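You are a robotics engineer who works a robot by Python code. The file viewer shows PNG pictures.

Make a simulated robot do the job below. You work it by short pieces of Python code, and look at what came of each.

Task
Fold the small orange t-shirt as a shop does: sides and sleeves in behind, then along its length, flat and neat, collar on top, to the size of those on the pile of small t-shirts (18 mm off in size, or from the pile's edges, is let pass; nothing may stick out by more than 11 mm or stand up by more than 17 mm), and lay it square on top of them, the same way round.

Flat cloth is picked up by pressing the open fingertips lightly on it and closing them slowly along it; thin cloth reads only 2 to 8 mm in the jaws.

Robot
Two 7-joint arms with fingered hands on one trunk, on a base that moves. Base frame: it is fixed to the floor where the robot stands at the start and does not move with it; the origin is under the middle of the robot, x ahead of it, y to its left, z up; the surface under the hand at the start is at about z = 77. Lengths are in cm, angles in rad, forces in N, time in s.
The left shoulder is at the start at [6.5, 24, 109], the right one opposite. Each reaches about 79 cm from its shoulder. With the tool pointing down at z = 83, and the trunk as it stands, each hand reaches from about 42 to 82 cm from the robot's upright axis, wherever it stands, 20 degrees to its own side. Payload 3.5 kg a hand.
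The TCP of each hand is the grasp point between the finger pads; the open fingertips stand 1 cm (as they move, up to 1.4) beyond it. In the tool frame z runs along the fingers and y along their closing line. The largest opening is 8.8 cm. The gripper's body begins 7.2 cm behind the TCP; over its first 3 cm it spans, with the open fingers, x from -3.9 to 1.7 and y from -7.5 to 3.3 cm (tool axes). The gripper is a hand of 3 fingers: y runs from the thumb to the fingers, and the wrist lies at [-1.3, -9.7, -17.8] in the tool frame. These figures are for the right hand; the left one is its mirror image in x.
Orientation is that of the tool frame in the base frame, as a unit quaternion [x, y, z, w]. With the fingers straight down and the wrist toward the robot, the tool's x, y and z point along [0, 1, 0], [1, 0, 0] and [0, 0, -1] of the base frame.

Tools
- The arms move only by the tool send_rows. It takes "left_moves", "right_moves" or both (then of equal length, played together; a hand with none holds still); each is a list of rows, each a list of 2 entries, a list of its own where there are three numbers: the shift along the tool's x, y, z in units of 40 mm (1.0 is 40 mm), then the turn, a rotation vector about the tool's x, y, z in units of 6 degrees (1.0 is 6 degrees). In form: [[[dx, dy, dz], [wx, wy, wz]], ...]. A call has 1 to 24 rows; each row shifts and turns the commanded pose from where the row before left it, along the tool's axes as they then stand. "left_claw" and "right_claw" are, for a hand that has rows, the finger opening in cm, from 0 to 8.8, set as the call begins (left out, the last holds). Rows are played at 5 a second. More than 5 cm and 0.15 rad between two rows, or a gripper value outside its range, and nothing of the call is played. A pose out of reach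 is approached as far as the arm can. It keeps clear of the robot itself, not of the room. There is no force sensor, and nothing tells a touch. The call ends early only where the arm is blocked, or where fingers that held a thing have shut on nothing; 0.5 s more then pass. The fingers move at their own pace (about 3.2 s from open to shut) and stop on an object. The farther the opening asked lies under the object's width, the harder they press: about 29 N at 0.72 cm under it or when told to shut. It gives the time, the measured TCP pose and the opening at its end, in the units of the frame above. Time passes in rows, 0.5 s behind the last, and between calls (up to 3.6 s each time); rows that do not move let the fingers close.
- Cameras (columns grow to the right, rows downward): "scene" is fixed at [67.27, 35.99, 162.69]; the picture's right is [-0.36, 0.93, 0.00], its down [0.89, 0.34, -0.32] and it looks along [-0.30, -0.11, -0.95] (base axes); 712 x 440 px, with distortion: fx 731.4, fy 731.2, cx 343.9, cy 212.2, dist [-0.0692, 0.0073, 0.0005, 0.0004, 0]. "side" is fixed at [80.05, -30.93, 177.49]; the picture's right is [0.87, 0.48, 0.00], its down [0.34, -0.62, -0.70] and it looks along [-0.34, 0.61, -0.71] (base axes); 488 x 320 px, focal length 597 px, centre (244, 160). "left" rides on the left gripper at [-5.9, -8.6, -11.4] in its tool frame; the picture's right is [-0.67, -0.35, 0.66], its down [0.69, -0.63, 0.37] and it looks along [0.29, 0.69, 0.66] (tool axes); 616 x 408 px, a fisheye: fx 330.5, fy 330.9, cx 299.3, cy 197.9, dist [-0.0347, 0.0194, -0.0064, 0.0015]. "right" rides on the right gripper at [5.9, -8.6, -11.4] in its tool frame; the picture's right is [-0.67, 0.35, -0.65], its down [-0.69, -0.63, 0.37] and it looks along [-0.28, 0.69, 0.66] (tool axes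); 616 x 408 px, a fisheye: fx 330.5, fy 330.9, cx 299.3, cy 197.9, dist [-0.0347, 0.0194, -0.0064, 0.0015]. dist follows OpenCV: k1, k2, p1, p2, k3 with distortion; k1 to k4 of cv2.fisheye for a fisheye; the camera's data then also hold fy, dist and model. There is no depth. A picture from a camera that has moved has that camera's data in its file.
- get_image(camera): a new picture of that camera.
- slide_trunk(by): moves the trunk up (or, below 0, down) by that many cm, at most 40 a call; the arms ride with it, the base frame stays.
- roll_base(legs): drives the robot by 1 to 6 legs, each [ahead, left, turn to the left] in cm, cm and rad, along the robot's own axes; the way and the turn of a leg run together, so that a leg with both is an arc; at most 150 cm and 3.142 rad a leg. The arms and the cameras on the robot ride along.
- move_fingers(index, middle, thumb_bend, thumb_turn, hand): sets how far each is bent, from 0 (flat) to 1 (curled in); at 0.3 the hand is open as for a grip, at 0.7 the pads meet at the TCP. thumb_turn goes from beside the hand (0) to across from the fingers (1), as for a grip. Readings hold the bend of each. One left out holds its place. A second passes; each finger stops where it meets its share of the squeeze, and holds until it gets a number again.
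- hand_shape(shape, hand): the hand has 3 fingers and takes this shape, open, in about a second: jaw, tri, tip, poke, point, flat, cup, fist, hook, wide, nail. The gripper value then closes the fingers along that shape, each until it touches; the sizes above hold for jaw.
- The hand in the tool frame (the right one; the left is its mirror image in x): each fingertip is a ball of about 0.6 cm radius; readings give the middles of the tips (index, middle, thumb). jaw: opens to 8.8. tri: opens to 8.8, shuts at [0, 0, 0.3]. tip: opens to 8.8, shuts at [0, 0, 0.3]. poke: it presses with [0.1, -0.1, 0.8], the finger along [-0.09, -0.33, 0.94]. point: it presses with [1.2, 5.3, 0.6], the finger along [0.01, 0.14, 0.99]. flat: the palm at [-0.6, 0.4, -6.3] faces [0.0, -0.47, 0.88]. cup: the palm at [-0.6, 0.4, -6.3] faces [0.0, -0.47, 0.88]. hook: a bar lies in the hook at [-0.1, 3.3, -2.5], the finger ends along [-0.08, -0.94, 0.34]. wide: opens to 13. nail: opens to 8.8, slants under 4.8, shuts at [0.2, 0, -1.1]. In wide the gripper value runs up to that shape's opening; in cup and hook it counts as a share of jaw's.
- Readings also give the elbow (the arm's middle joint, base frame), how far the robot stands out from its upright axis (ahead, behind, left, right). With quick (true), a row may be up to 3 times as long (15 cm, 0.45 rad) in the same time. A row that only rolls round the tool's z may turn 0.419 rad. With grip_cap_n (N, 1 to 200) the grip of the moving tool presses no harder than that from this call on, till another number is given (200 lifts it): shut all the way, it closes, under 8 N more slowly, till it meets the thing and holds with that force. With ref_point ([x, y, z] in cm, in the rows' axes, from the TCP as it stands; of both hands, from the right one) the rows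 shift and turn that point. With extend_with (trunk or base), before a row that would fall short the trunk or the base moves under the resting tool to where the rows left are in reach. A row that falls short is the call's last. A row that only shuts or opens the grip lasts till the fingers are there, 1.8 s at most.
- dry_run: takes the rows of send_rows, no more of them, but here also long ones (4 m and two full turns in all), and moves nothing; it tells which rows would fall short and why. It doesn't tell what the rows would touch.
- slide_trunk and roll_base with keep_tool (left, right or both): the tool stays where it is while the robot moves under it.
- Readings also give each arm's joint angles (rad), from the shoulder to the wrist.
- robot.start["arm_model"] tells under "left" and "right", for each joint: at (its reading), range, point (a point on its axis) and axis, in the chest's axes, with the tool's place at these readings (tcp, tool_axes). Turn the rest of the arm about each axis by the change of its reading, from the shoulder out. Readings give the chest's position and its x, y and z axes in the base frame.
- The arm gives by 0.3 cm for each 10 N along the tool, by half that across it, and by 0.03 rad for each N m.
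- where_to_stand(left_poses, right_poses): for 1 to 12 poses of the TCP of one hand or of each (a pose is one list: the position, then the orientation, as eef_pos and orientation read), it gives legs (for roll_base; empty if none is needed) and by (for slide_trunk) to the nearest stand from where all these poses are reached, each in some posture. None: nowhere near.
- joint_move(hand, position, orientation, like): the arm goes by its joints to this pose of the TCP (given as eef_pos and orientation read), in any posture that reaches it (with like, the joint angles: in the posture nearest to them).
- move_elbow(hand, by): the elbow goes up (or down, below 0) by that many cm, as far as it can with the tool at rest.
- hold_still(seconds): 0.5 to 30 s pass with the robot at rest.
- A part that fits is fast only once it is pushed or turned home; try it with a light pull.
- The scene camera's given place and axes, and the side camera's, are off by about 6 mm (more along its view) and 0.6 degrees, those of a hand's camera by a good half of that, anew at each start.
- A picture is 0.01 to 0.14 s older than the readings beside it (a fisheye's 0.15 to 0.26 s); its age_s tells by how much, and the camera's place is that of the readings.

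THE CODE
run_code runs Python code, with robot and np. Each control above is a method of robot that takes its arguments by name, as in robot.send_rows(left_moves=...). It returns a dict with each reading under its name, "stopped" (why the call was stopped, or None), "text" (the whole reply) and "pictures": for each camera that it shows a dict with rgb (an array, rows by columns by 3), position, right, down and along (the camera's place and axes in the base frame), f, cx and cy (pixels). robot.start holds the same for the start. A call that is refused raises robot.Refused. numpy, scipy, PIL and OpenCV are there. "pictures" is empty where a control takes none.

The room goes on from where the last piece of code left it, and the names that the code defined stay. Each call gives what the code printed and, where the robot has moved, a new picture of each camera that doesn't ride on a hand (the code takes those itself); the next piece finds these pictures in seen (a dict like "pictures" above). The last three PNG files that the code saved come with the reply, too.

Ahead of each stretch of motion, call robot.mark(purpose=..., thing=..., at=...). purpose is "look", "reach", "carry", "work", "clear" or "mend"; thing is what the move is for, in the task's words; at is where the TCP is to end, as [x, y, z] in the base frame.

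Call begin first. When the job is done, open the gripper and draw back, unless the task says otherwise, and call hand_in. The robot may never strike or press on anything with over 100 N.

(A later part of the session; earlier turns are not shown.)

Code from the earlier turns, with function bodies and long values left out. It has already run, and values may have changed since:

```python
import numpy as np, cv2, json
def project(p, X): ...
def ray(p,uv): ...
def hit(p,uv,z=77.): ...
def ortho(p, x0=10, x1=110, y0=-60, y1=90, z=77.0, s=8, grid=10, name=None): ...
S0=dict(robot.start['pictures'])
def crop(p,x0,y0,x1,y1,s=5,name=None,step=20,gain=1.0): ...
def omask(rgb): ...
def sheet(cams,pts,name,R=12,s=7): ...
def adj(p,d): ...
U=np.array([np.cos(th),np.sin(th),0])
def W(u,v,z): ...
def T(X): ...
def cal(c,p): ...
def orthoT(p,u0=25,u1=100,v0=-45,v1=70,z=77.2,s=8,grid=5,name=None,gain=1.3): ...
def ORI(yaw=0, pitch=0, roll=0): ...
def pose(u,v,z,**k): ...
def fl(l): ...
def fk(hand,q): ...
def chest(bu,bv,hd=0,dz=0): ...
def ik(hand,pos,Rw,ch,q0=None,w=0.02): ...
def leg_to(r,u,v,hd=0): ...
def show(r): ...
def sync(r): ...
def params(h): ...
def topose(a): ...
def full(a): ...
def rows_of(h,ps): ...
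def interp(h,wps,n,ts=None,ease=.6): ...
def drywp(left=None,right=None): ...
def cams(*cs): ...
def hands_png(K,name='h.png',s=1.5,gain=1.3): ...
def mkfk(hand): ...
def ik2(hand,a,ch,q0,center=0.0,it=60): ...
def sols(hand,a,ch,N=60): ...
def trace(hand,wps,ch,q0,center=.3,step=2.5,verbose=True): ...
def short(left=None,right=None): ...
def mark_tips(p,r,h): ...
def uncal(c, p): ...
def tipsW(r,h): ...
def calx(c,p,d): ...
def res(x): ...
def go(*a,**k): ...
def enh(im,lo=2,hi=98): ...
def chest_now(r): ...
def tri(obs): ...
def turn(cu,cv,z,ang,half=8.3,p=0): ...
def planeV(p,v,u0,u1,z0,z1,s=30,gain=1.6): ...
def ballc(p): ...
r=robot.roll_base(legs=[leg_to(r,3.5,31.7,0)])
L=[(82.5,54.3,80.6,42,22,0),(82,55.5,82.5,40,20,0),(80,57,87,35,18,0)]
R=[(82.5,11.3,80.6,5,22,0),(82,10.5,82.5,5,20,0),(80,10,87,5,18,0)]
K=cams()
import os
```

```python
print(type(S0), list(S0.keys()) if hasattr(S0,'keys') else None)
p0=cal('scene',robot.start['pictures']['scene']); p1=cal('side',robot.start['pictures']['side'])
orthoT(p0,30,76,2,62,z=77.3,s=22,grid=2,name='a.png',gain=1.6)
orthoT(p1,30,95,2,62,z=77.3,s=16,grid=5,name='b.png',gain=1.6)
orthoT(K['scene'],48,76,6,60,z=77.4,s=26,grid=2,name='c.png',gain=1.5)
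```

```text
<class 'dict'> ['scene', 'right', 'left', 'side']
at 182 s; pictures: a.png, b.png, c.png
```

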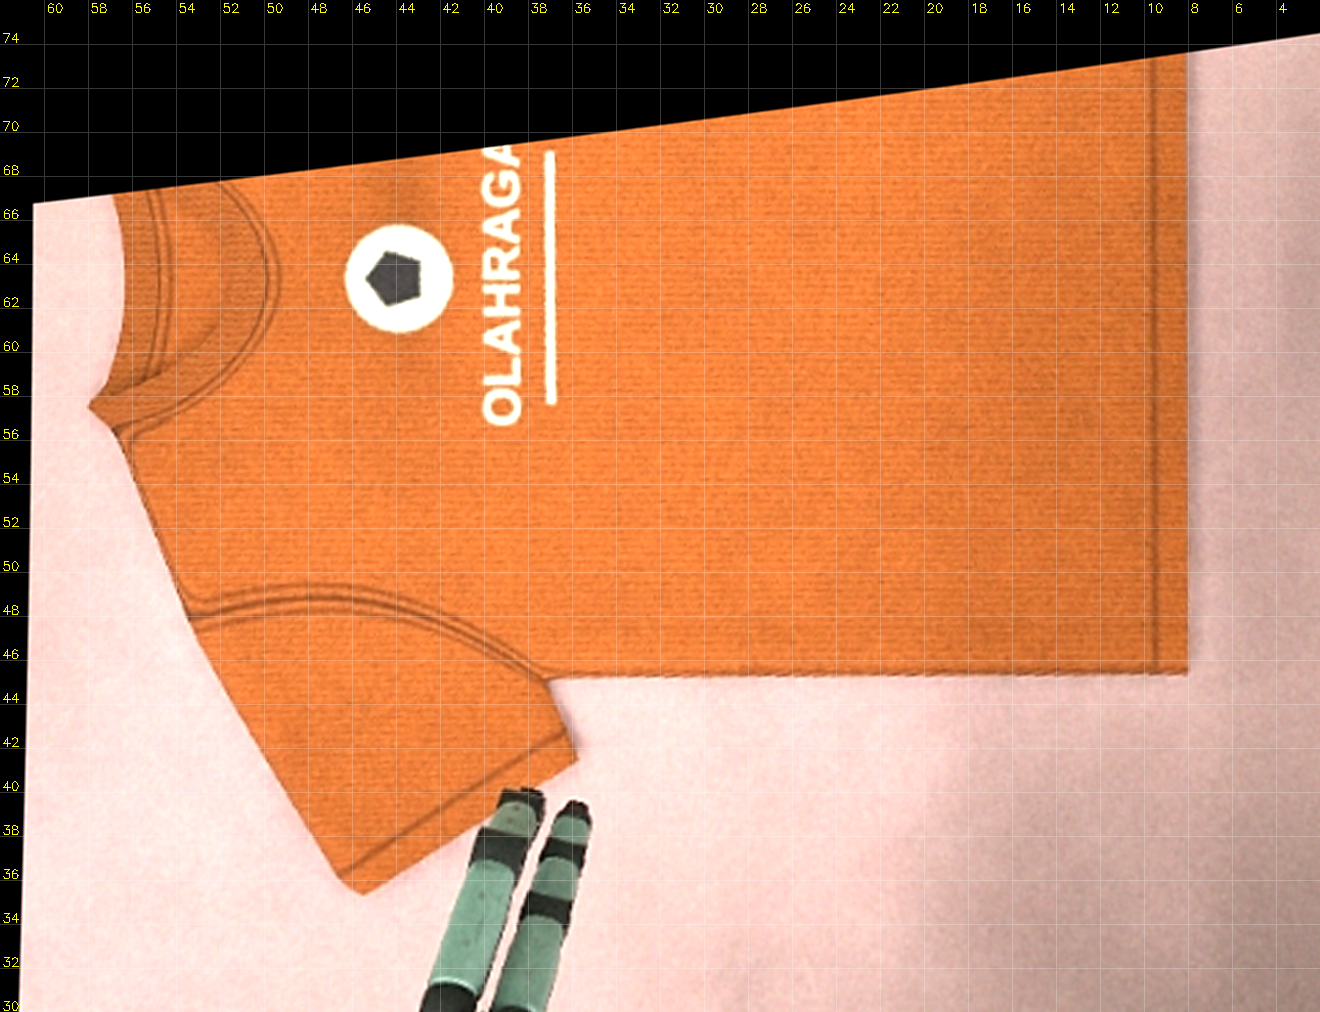

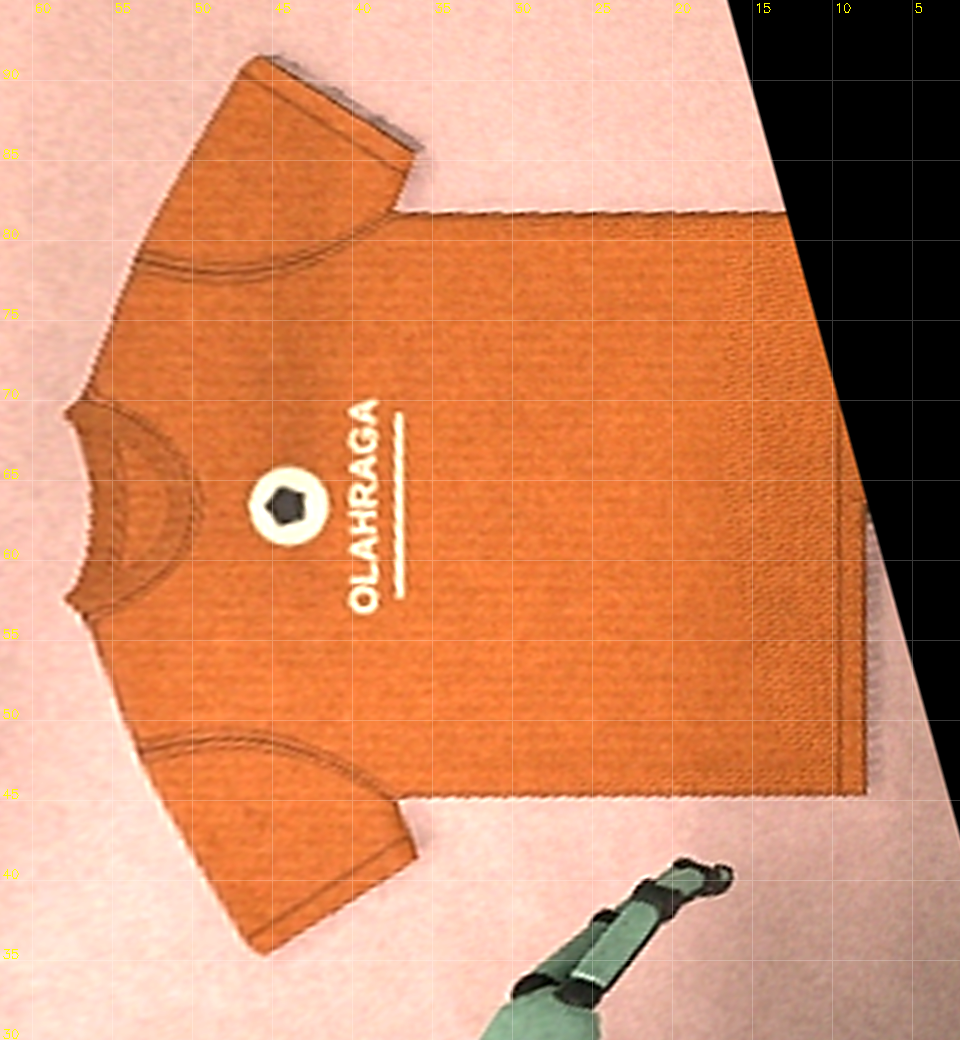

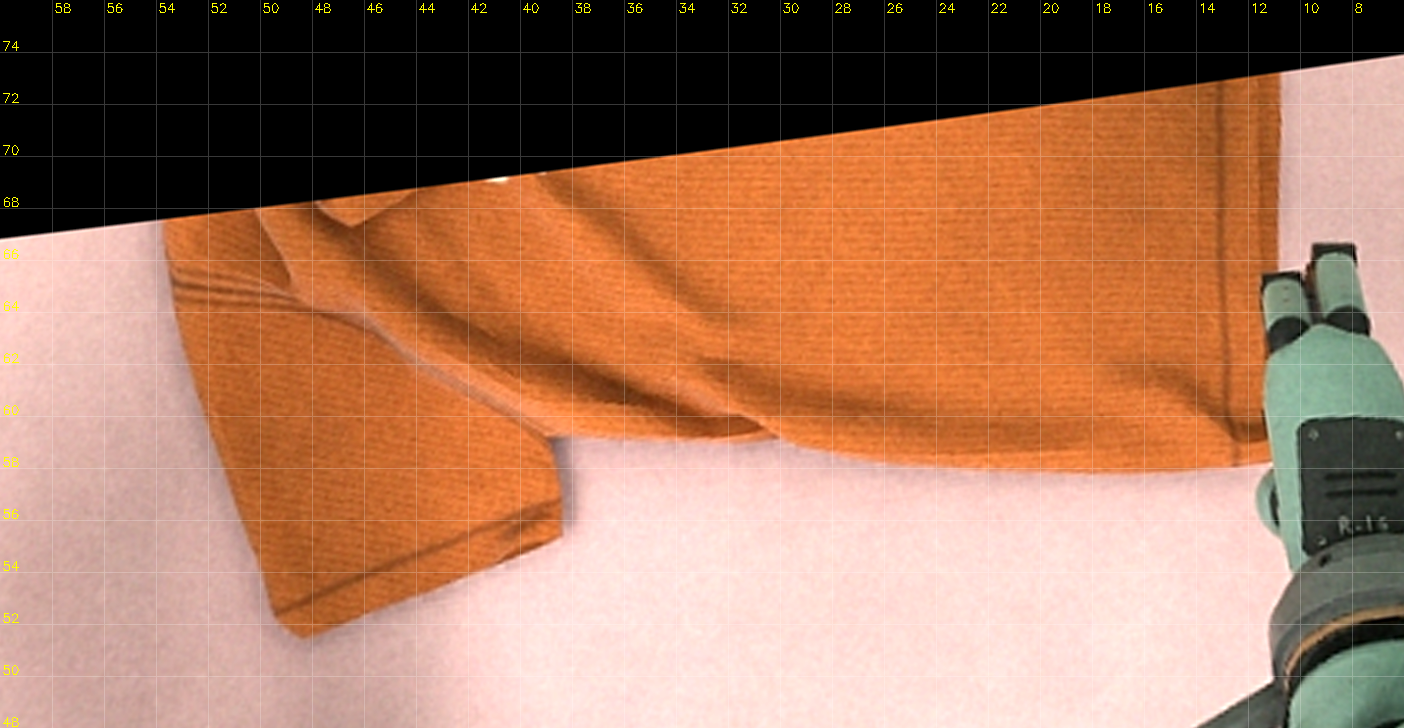

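```python
sync(r)
robot.mark(purpose='mend',thing='small orange t-shirt',at=[float(x) for x in W(65.4,51.7,78.1)])
go([(65.3,52.3,82,-9,0,0),(65.4,51.7,78.02,-10,0,0)],[(65.7,13.9,82,0,0,0),(65.9,14.3,77.95,0,0,0)],n=10,hold=0)
K=cams()
hands_png(K)
```

```text
t 184.4 stopped None
left [65.44 51.63 78.21] ypr [-10.3  -0.   -0.3] open 3.6 bend [0.54, 0.54, 0.53, 1.0] 
    tips [[67.65, 50.68, 77.93], [67.88, 52.17, 77.88], [63.11, 52.09, 77.97]] 
    q [1.726, 1.265, -1.489, 1.895, 1.312, -1.077, 1.395] elb [ 38.6  76.5 103.7]
right [65.95 14.32 78.15] ypr [ 0.1  0.3 -0. ] open 3.56 bend [0.54, 0.54, 0.54, 1.0] 
    tips [[68.38, 14.85, 77.89], [68.36, 13.41, 77.83], [63.46, 14.32, 77.81]] 
    q [1.812, 1.162, -1.569, 1.871, -2.517, 1.22, -2.119] elb [ 40.3  -9.8 104.3]
base [ 3.5 32.4] -0.6 chest z 100.4
  err left [ 0.04 -0.07  0.19]
  err right [0.05 0.02 0.2 ]
at 184 s; pictures: scene, side, h.png
```

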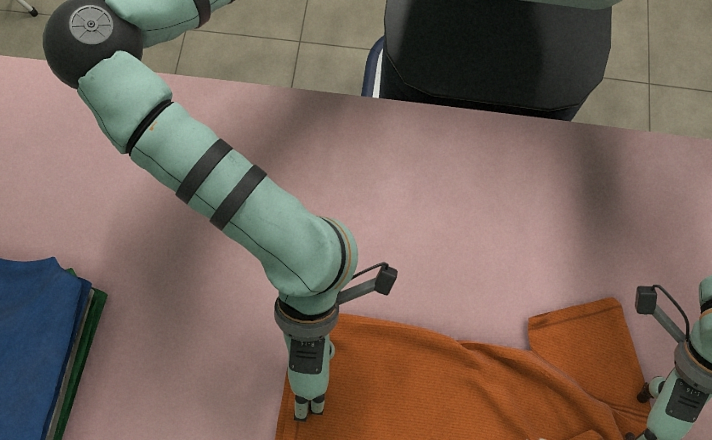

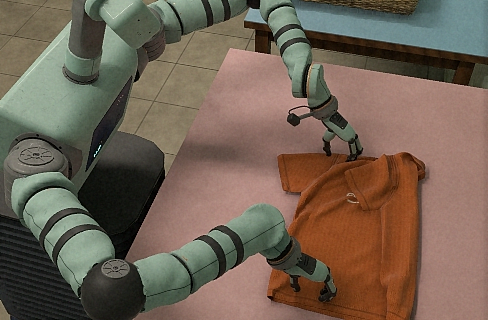

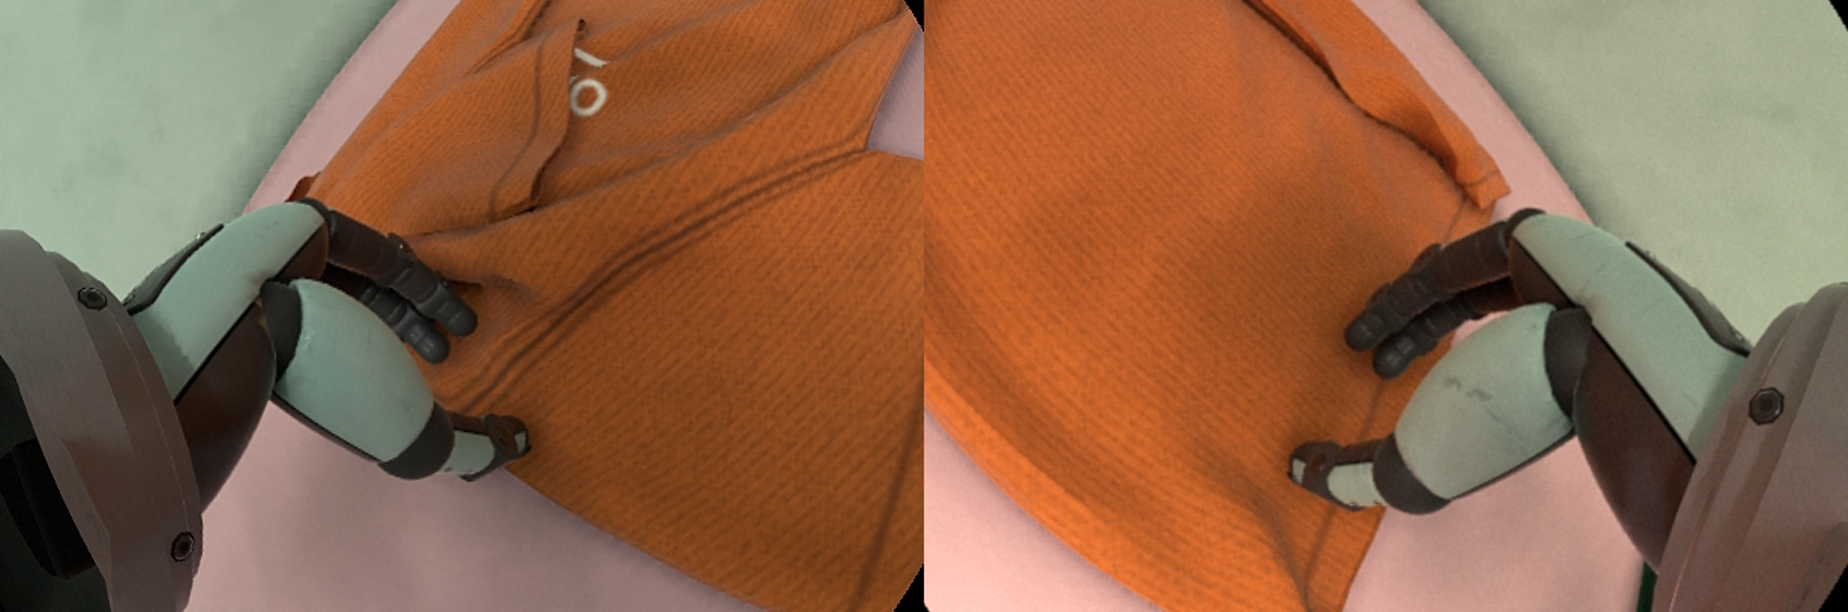

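```python
go([(59.4,54.6,78.0,10,0,0)],None,n=9,hold=0)
K=cams()
hands_png(K)
orthoT(K['side'],40,92,0,65,z=77.5,s=16,grid=5,name='a.png',gain=1.6)
```

```text
t 186.7 stopped None
left [59.45 54.49 78.18] ypr [ 9.6  0.1 -0.4] open 3.82 bend [0.53, 0.54, 0.51, 1.0] 
    tips [[61.85, 54.34, 77.91], [61.72, 55.82, 77.89], [56.9, 54.0, 77.93]] 
    q [1.724, 1.37, -1.513, 2.173, 1.279, -1.422, 1.997] elb [ 36.3  78.5 104.5]
right [65.98 14.32 78.13] ypr [ 0.1  0.2 -0. ] open 3.6 bend [0.54, 0.54, 0.54, 1.0] 
    tips [[68.4, 14.86, 77.87], [68.38, 13.42, 77.81], [63.48, 14.33, 77.79]] 
    q [1.813, 1.162, -1.569, 1.871, -2.515, 1.222, -2.121] elb [ 40.3  -9.8 104.3]
base [ 3.5 32.4] -0.6 chest z 100.37
  err left [ 0.05 -0.11  0.18]
at 187 s; pictures: scene, side, h.png, a.png
```

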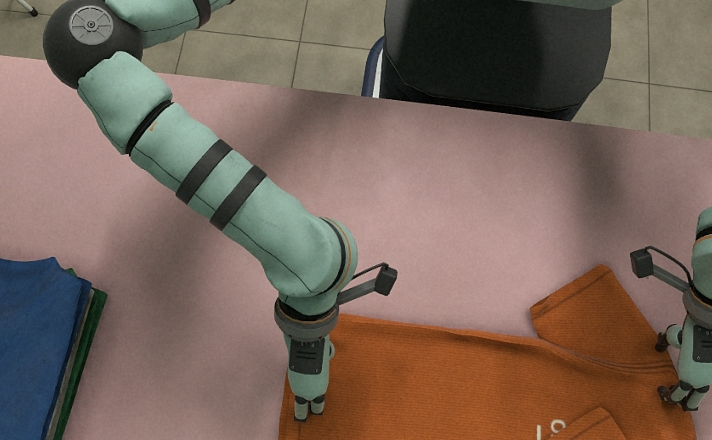

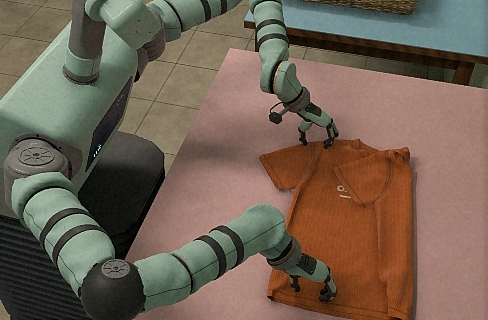

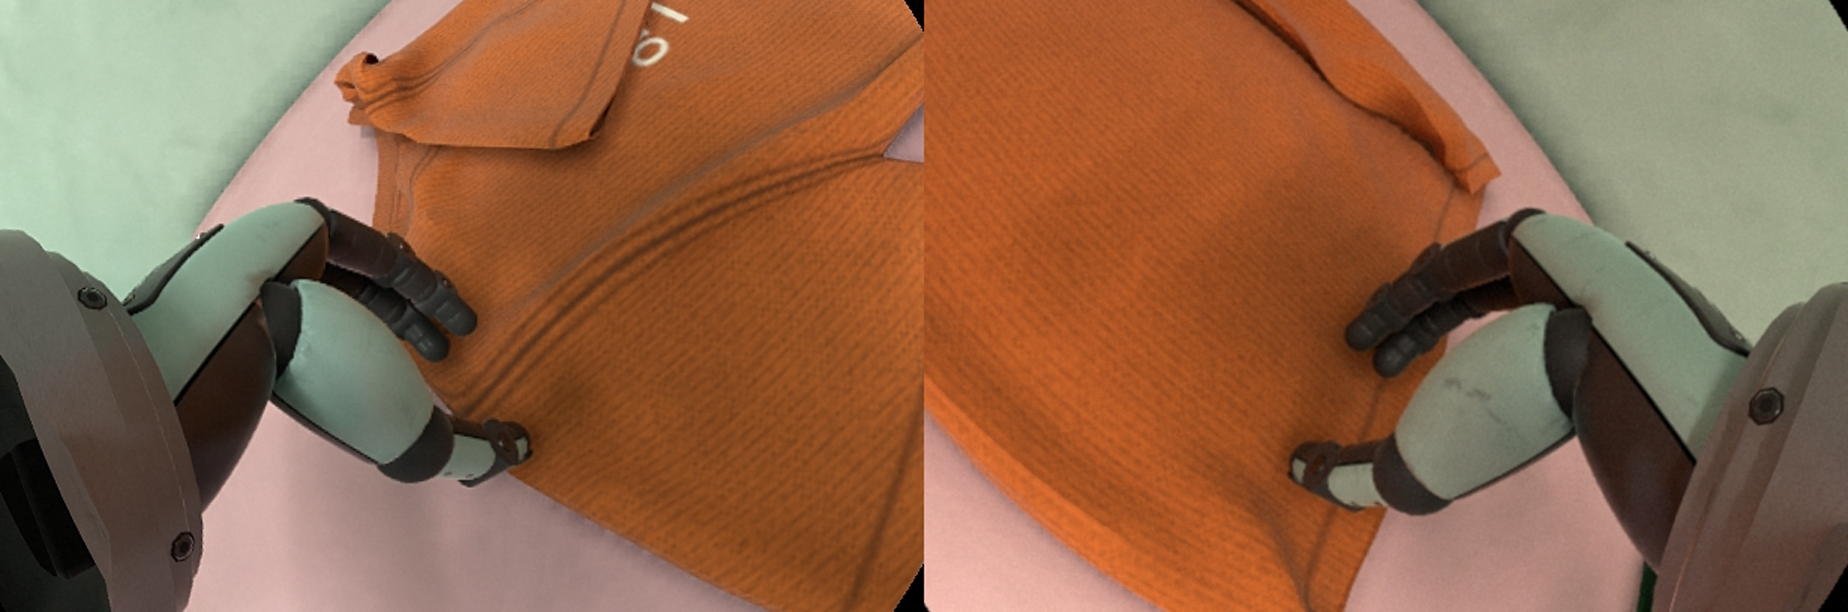

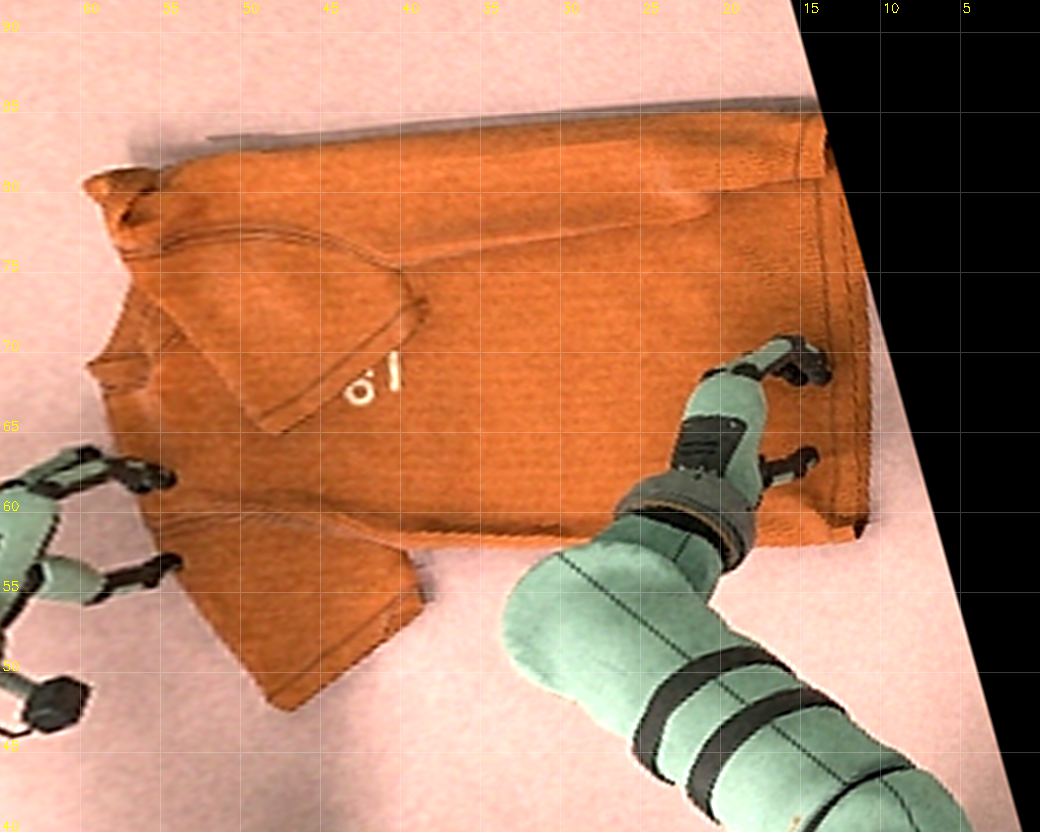

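```python
robot.mark(purpose='reach',thing='small orange t-shirt',at=[float(x) for x in W(64.9,55.2,78.0)])
go([(59.8,54.7,80.0,8,0,0),(63.6,55.6,81.5,0,0,0)],None,n=6,hold=0)
K=cams()
orthoT(K['left'],52,82,36,64,z=77.4,s=36,grid=1,name='a.png',gain=1.6)
orthoT(K['side'],52,86,36,64,z=77.4,s=30,grid=2,name='b.png',gain=1.6)
orthoT(K['scene'],46,76,6,60,z=77.4,s=26,grid=2,name='c.png',gain=1.5)
```

```text
STOPPED t: 188.2
left_eef_pos: [45.87, 67.4, 80.61]
left_orientation: [0.574, 0.819, -0.002, 0.003]
left_opening: 3.52
left_shape: jaw
left_bend: [0.54, 0.54, 0.55, 1.0]
left_fingertips: [[-0.54, 2.34, 0.28], [0.91, 2.44, 0.39], [0.05, -2.34, 0.23]]
left_joint angles: [1.761, 1.408, -1.48, 2.15, 1.349, -1.382, 1.857]
left_elbow: [16.2, 85.1, 105.6]
right_eef_pos: [60.81, 29.36, 78.17]
right_orientation: [0.618, 0.786, 0.002, 0.002]
right_opening: 3.58
right_shape: jaw
right_bend: [0.54, 0.54, 0.54, 1.0]
t 188.2 stopped stopped in row 3 (left hand): the held thing left the tool; the commanded pose is now the measured one
left [60.34 54.83 80.61] ypr [ 6.5  0.  -0.4] open 3.52 bend [0.54, 0.54, 0.55, 1.0] 
    tips [[62.72, 54.55, 80.33], [62.66, 56.01, 80.21], [58.01, 54.61, 80.38]] 
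    q [1.761, 1.408, -1.48, 2.15, 1.349, -1.382, 1.857] elb [ 35.6  79.  105.6]
right [65.98 14.35 78.17] ypr [ 0.1  0.3 -0. ] open 3.58 bend [0.54, 0.54, 0.54, 1.0] 
    tips [[68.4, 14.89, 77.91], [68.39, 13.45, 77.85], [63.49, 14.36, 77.83]] 
    q [1.815, 1.164, -1.571, 1.874, -2.517, 1.223, -2.121] elb [ 40.3  -9.8 104.4]
base [ 3.5 32.4] -0.6 chest z 100.35
  err left [-3.26 -0.77 -0.89]
at 188 s; pictures: scene, side, a.png, b.png, c.png
```

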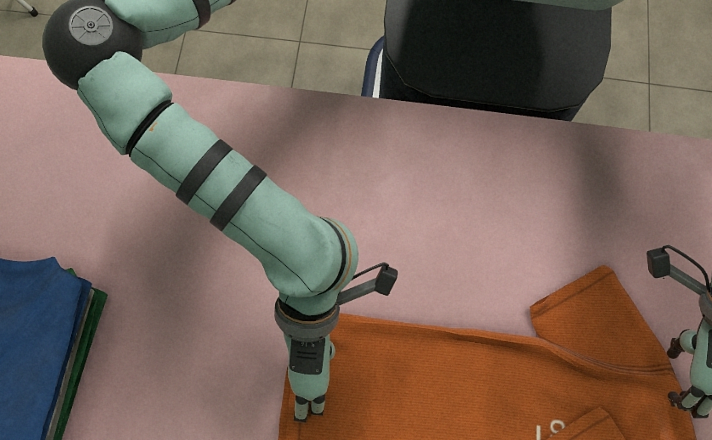

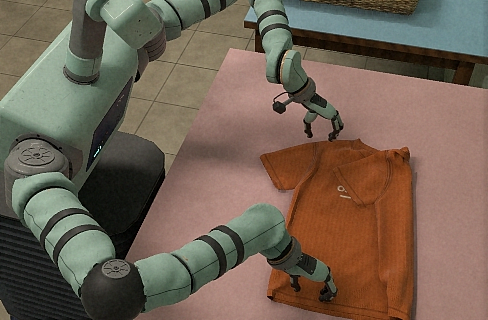

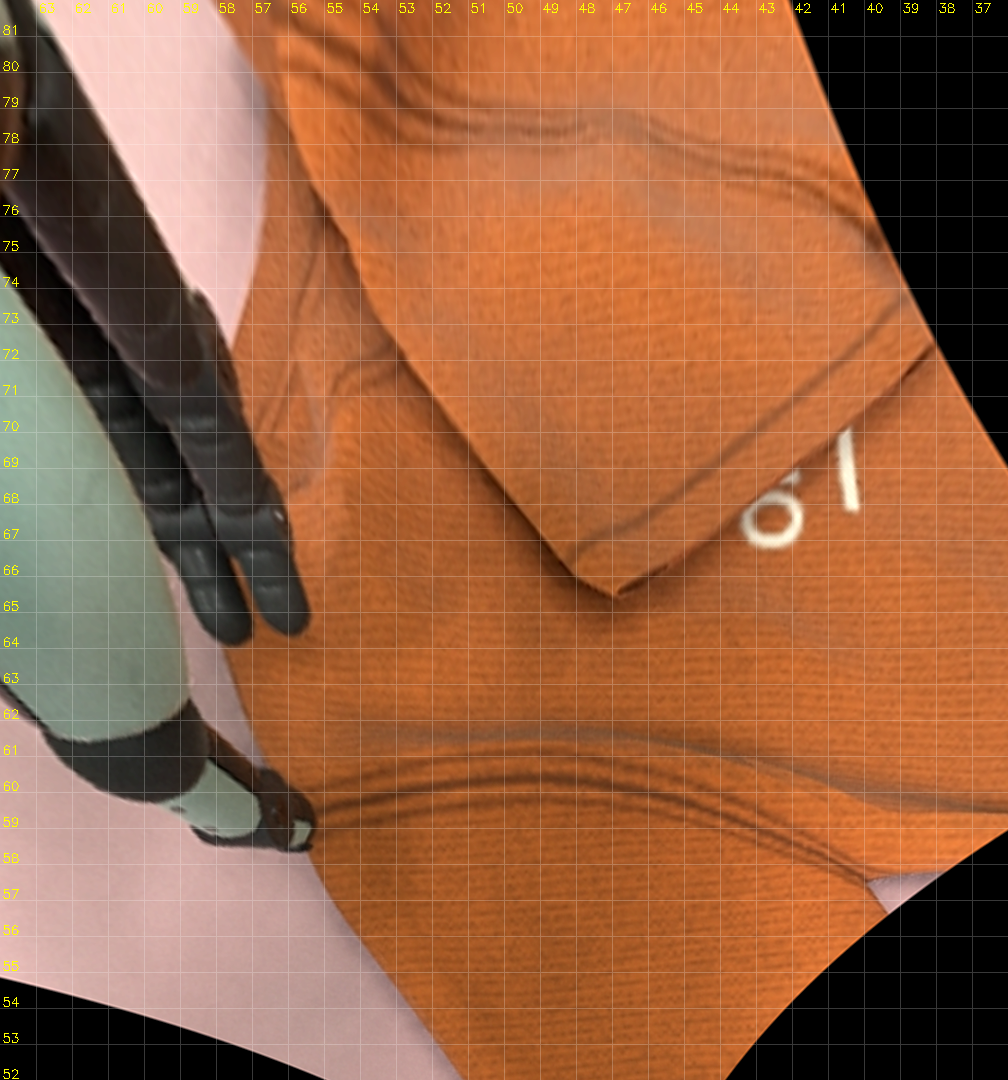

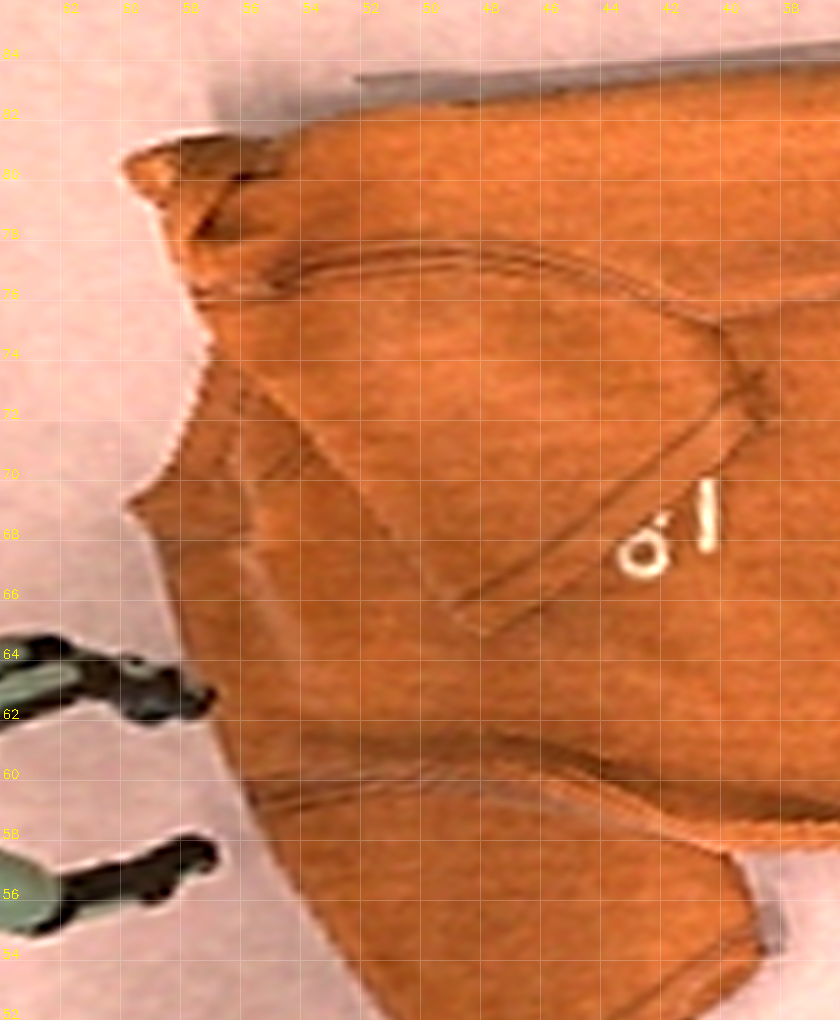

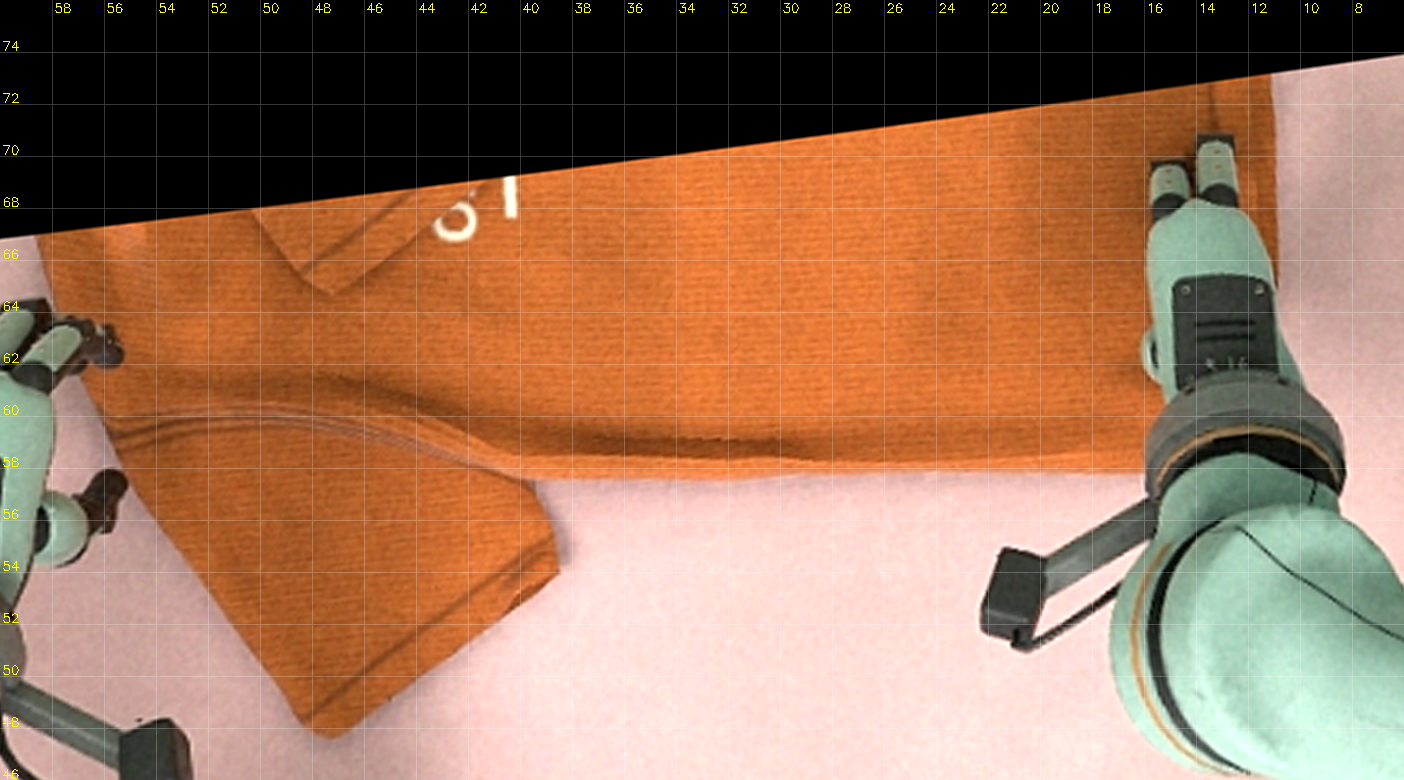

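```python
robot.mark(purpose='work',thing='small orange t-shirt',at=[float(x) for x in W(63.1,55.2,77.9)])
go([(63.8,55.1,80.6,1,0,0),(64.9,55.2,77.92,0,0,0)],None,n=6,hold=0)
K3=cams()
go([(63.1,55.2,77.9,0,0,0)],[(64.1,14.3,77.88,0,0,0)],n=7,ease=0,hold=4,left_claw=0,right_claw=0)
K=cams()
hands_png(K)
```

```text
t 189.9 stopped None
left [64.88 55.19 78.19] ypr [0.3 0.1 0.2] open 3.52 bend [0.54, 0.55, 0.55, 1.0] 
    tips [[67.21, 54.7, 77.87], [67.19, 56.07, 77.95], [62.32, 55.18, 77.95]] 
    q [1.688, 1.326, -1.459, 1.939, 1.292, -1.199, 1.588] elb [ 37.2  77.9 103.6]
right [65.92 14.32 78.18] ypr [ 0.1  0.3 -0. ] open 3.64 bend [0.53, 0.53, 0.54, 1.0] 
    tips [[68.34, 14.85, 77.92], [68.3, 13.51, 77.92], [63.51, 14.32, 77.88]] 
    q [1.813, 1.162, -1.571, 1.873, -2.517, 1.222, -2.119] elb [ 40.3  -9.8 104.4]
base [ 3.5 32.4] -0.6 chest z 100.39
  err left [-0.02 -0.01  0.27]
t 192.6 stopped None
left [63.15 55.18 78.31] ypr [-0.3  0.3  0.1] open 0.0 bend [0.68, 0.7, 0.7, 1.0] 
    tips [[63.51, 54.61, 77.96], [63.51, 56.08, 77.82], [62.21, 55.22, 78.04]] 
    q [1.677, 1.363, -1.456, 2.016, 1.272, -1.213, 1.625] elb [ 36.3  78.6 103.8]
right [64.11 14.28 78.2 ] ypr [ 0.1  0.2 -0. ] open 0.0 bend [0.69, 0.7, 0.7, 1.0] 
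    tips [[64.52, 14.76, 77.78], [64.51, 13.26, 77.81], [63.36, 14.33, 77.85]] 
    q [1.813, 1.194, -1.574, 1.95, -2.546, 1.251, -2.087] elb [ 39.8 -10.5 104.6]
base [ 3.5 32.4] -0.6 chest z 100.38
  err left [ 0.05 -0.02  0.41]
  err right [ 0.01 -0.02  0.32]
at 193 s; pictures: scene, side, h.png
```

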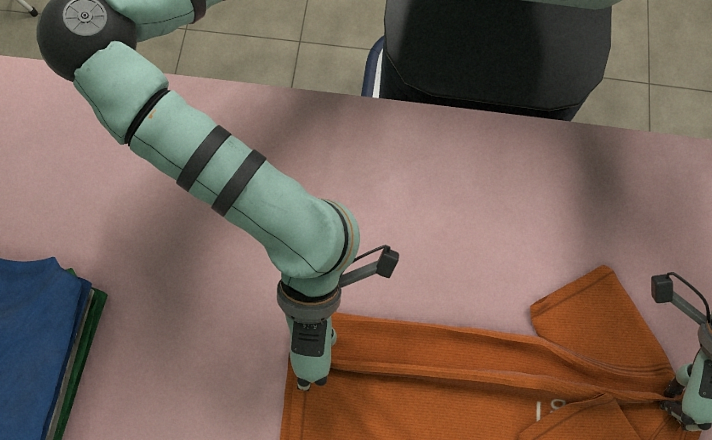

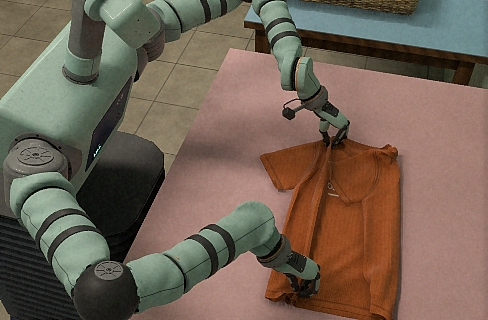

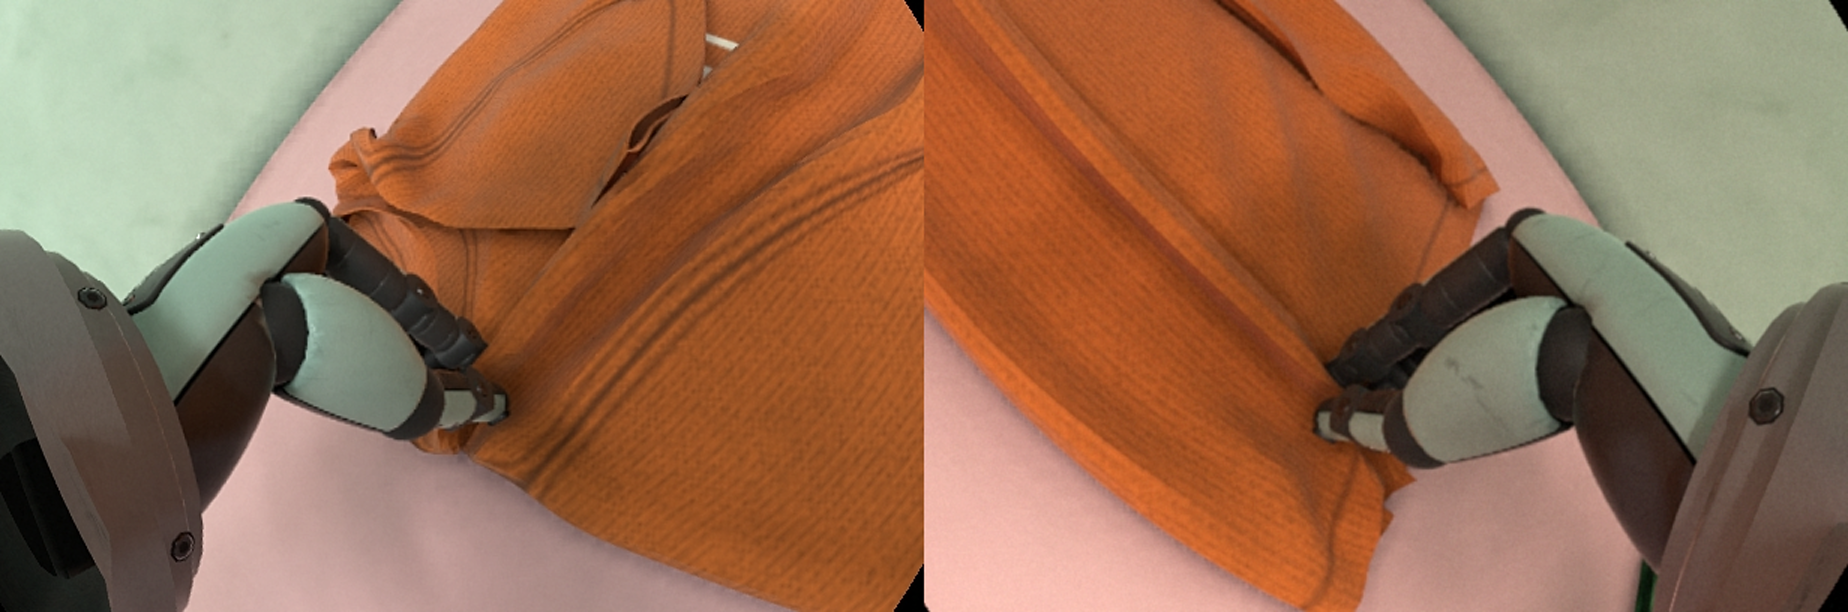

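```python
vl,vr=52.7,11.0
L=[(63.6,55.2,82,0,0,0),(66,54.2,95,0,5,0),(74,53.2,111,0,15,0),(83,vl,119,0,28,0)]
R=[(64.2,13.7,82,0,0,0),(66,12.5,95,0,5,0),(74,11.5,111,0,15,0),(83,vr,119,0,28,0)]
s=short(L,R); print(s)
if s.startswith('every'):
    robot.mark(purpose='work',thing='small orange t-shirt',at=[float(x) for x in W(83,vl,119)])
    go(L,R,n=22,hold=2)
    K=cams(); hands_png(K)
```

```text
every row is in reach
t 198.2 stopped None
left [ 83.02  52.66 119.06] ypr [ 0.1 28.1  0. ] open 0.0 bend [0.68, 0.7, 0.7, 1.0] 
    tips [[83.5, 52.1, 118.92], [83.57, 53.57, 118.8], [82.31, 52.69, 118.39]] 
    q [2.285, 0.874, -1.197, 0.792, 1.534, -1.267, 0.843] elb [ 42.5  63.1 115.8]
right [ 82.99  10.87 118.95] ypr [ 0.2 28.  -0.1] open 0.0 bend [0.69, 0.7, 0.7, 1.0] 
    tips [[83.55, 11.35, 118.77], [83.49, 9.85, 118.71], [82.48, 10.91, 118.28]] 
    q [2.337, 0.883, -1.349, 0.771, -2.152, 1.189, -2.99] elb [ 41.7   1.  116.7]
base [ 3.5 32.4] -0.6 chest z 100.45
  err left [ 0.02 -0.04  0.06]
  err right [-0.01 -0.13 -0.05]
at 199 s; pictures: scene, side, h.png
```

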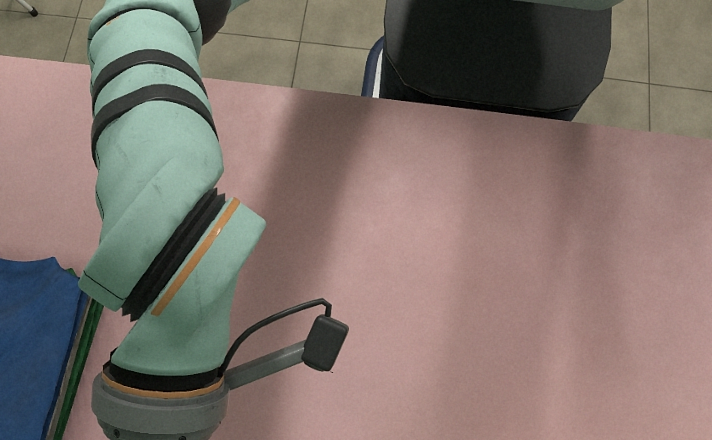

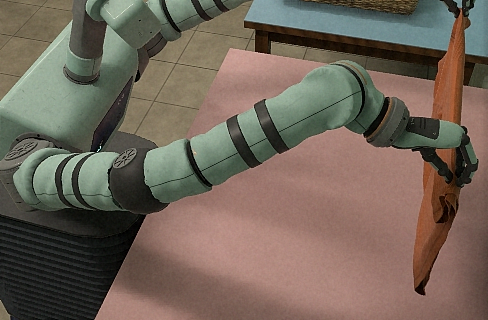

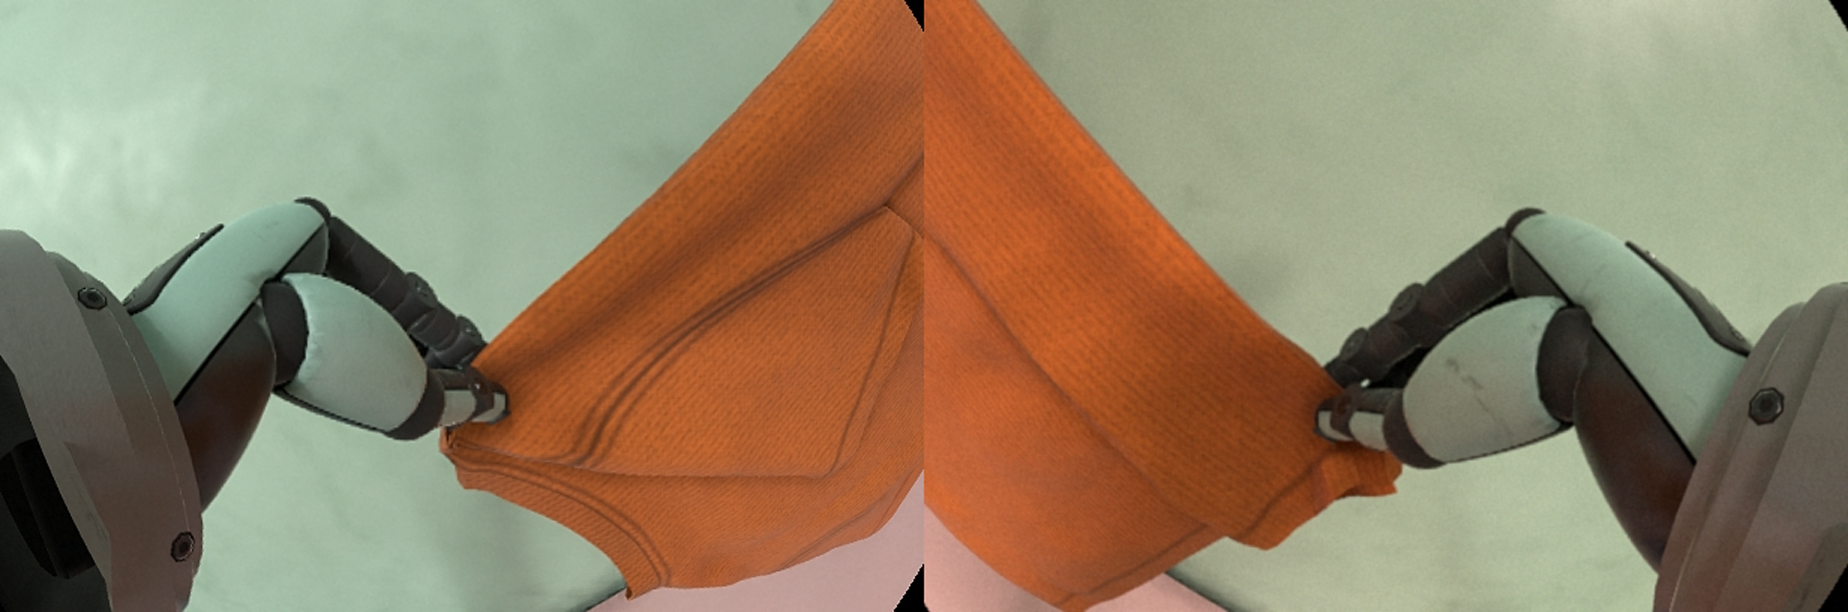

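```python
K=cams()
crop(K['left'],400,220,616,408,s=5,name='a.png',gain=1.6)
crop(K['side'],380,0,488,320,s=4,name='b.png',gain=1.7)
def planeU(p,uv,u):
    d=ray(p,uv)[0]; t=(u-p['position']@U)/(d@U); return np.round(T(p['position']+d*t),1)
print(planeU(K['left'],(588,355),83),planeU(K['left'],(420,398),83),planeU(K['right'],(107,408),83))
```

```text
[83.  44.  87.2] [ 83.   57.3 102.9] [83.   9.2 95.2]
at 199 s; pictures: a.png, b.png
```

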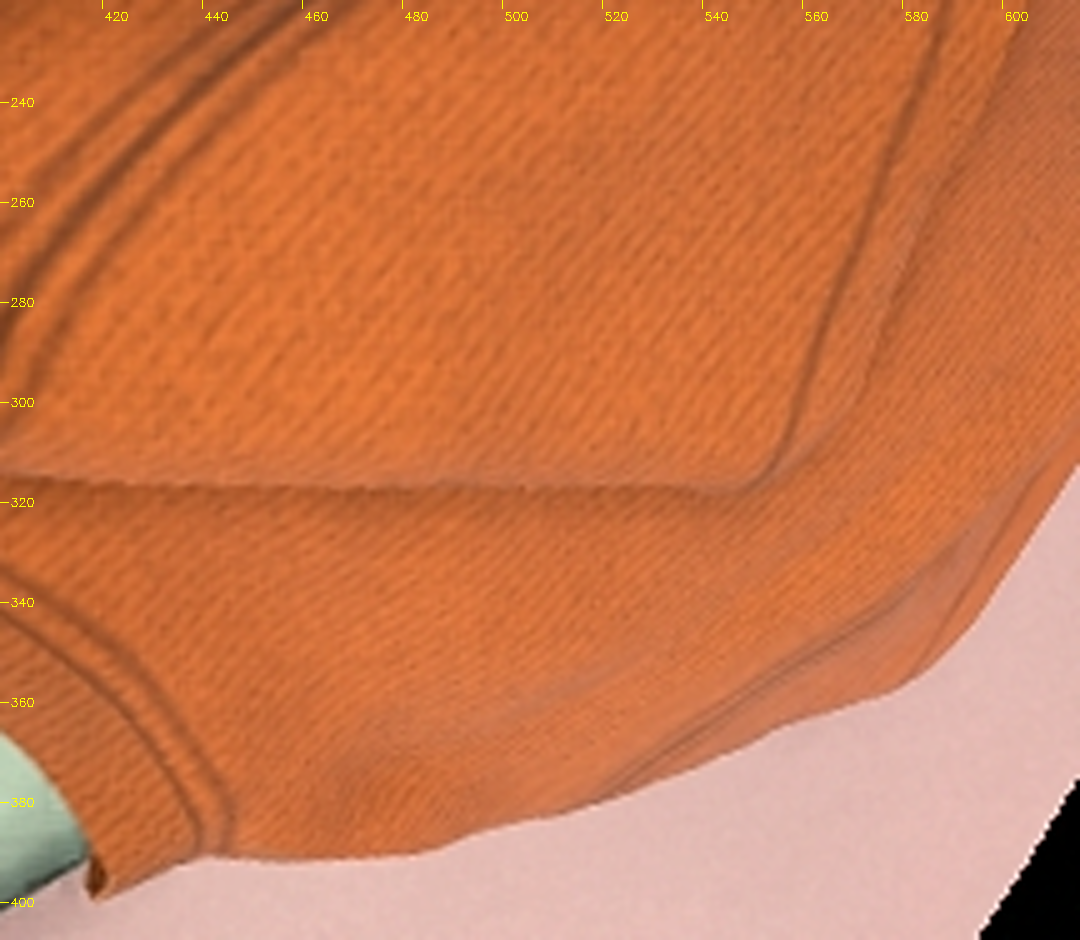

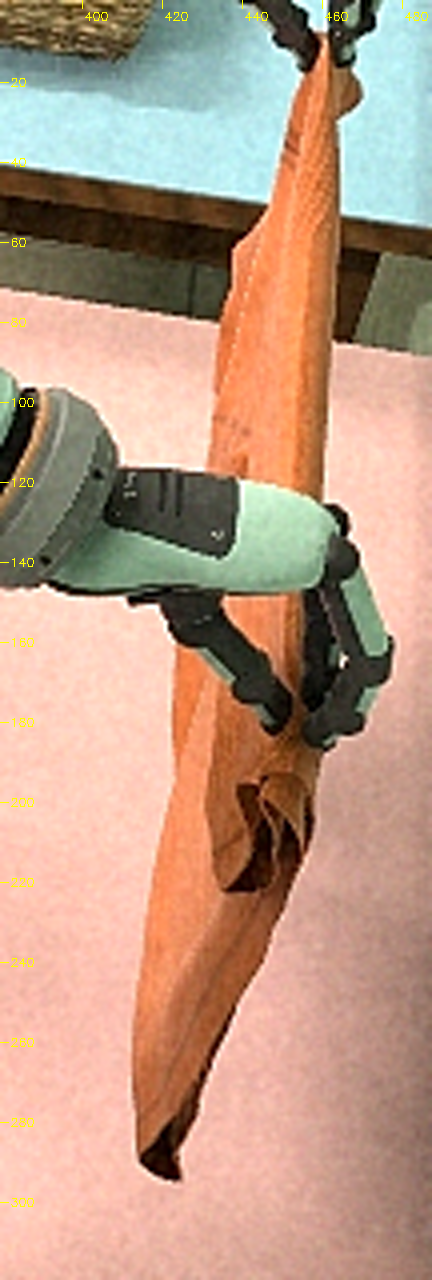

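```python
robot.mark(purpose='work',thing='small orange t-shirt',at=[float(x) for x in W(38.5,vl,79.3)])
L=[(83,vl,115.8,0,26,0),(80,vl,113.2,0,22,0),(74,vl,107.5,0,14,0)]
R=[(83,vr,115.8,0,26,0),(80,vr,113.2,0,22,0),(74,vr,107.5,0,14,0)]
go(L,R,n=10,hold=0)
r=robot.roll_base(legs=[leg_to(r,-9.5,31.9,0)]); sync(r); show(r)
K=cams(); hands_png(K)
```

```text
t 202.2 stopped None
left [ 73.92  52.68 107.46] ypr [ 0.1 14.2 -0.2] open 0.0 bend [0.68, 0.7, 0.7, 1.0] 
    tips [[74.36, 52.11, 107.21], [74.39, 53.58, 107.07], [73.07, 52.71, 106.98]] 
    q [2.161, 1.185, -1.274, 1.466, 1.702, -1.491, 1.269] elb [ 39.4  72.1 113. ]
right [ 74.04  10.96 107.41] ypr [-0.2 13.9  0. ] open 0.0 bend [0.69, 0.7, 0.7, 1.0] 
    tips [[74.54, 11.44, 107.1], [74.47, 9.94, 107.05], [73.39, 11.01, 106.89]] 
    q [2.255, 1.19, -1.429, 1.442, -2.194, 1.395, -2.709] elb [ 38.3  -7.6 114.6]
base [ 3.5 32.4] -0.6 chest z 100.36
  err left [-0.08 -0.02 -0.04]
  err right [ 0.04 -0.04 -0.09]
t 204.3 stopped None
left [ 60.81  52.82 107.4 ] ypr [ 0.6 14.1 -0.2] open 0.0 bend [0.68, 0.7, 0.7, 1.0] 
    tips [[61.29, 52.31, 107.12], [61.27, 53.73, 107.01], [59.96, 52.84, 106.92]] 
    q [2.159, 1.183, -1.274, 1.463, 1.7, -1.489, 1.267] elb [ 26.1  71.9 113. ]
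right [ 61.36  11.08 107.35] ypr [ 0.4 13.8  0. ] open 0.0 bend [0.69, 0.7, 0.7, 1.0] 
    tips [[61.86, 11.57, 107.04], [61.8, 10.06, 106.99], [60.71, 11.13, 106.83]] 
    q [2.253, 1.189, -1.429, 1.44, -2.194, 1.393, -2.709] elb [ 25.8  -7.8 114.6]
base [-9.7 31.7] 0.2 chest z 100.35
at 206 s; pictures: scene, side, h.png
```

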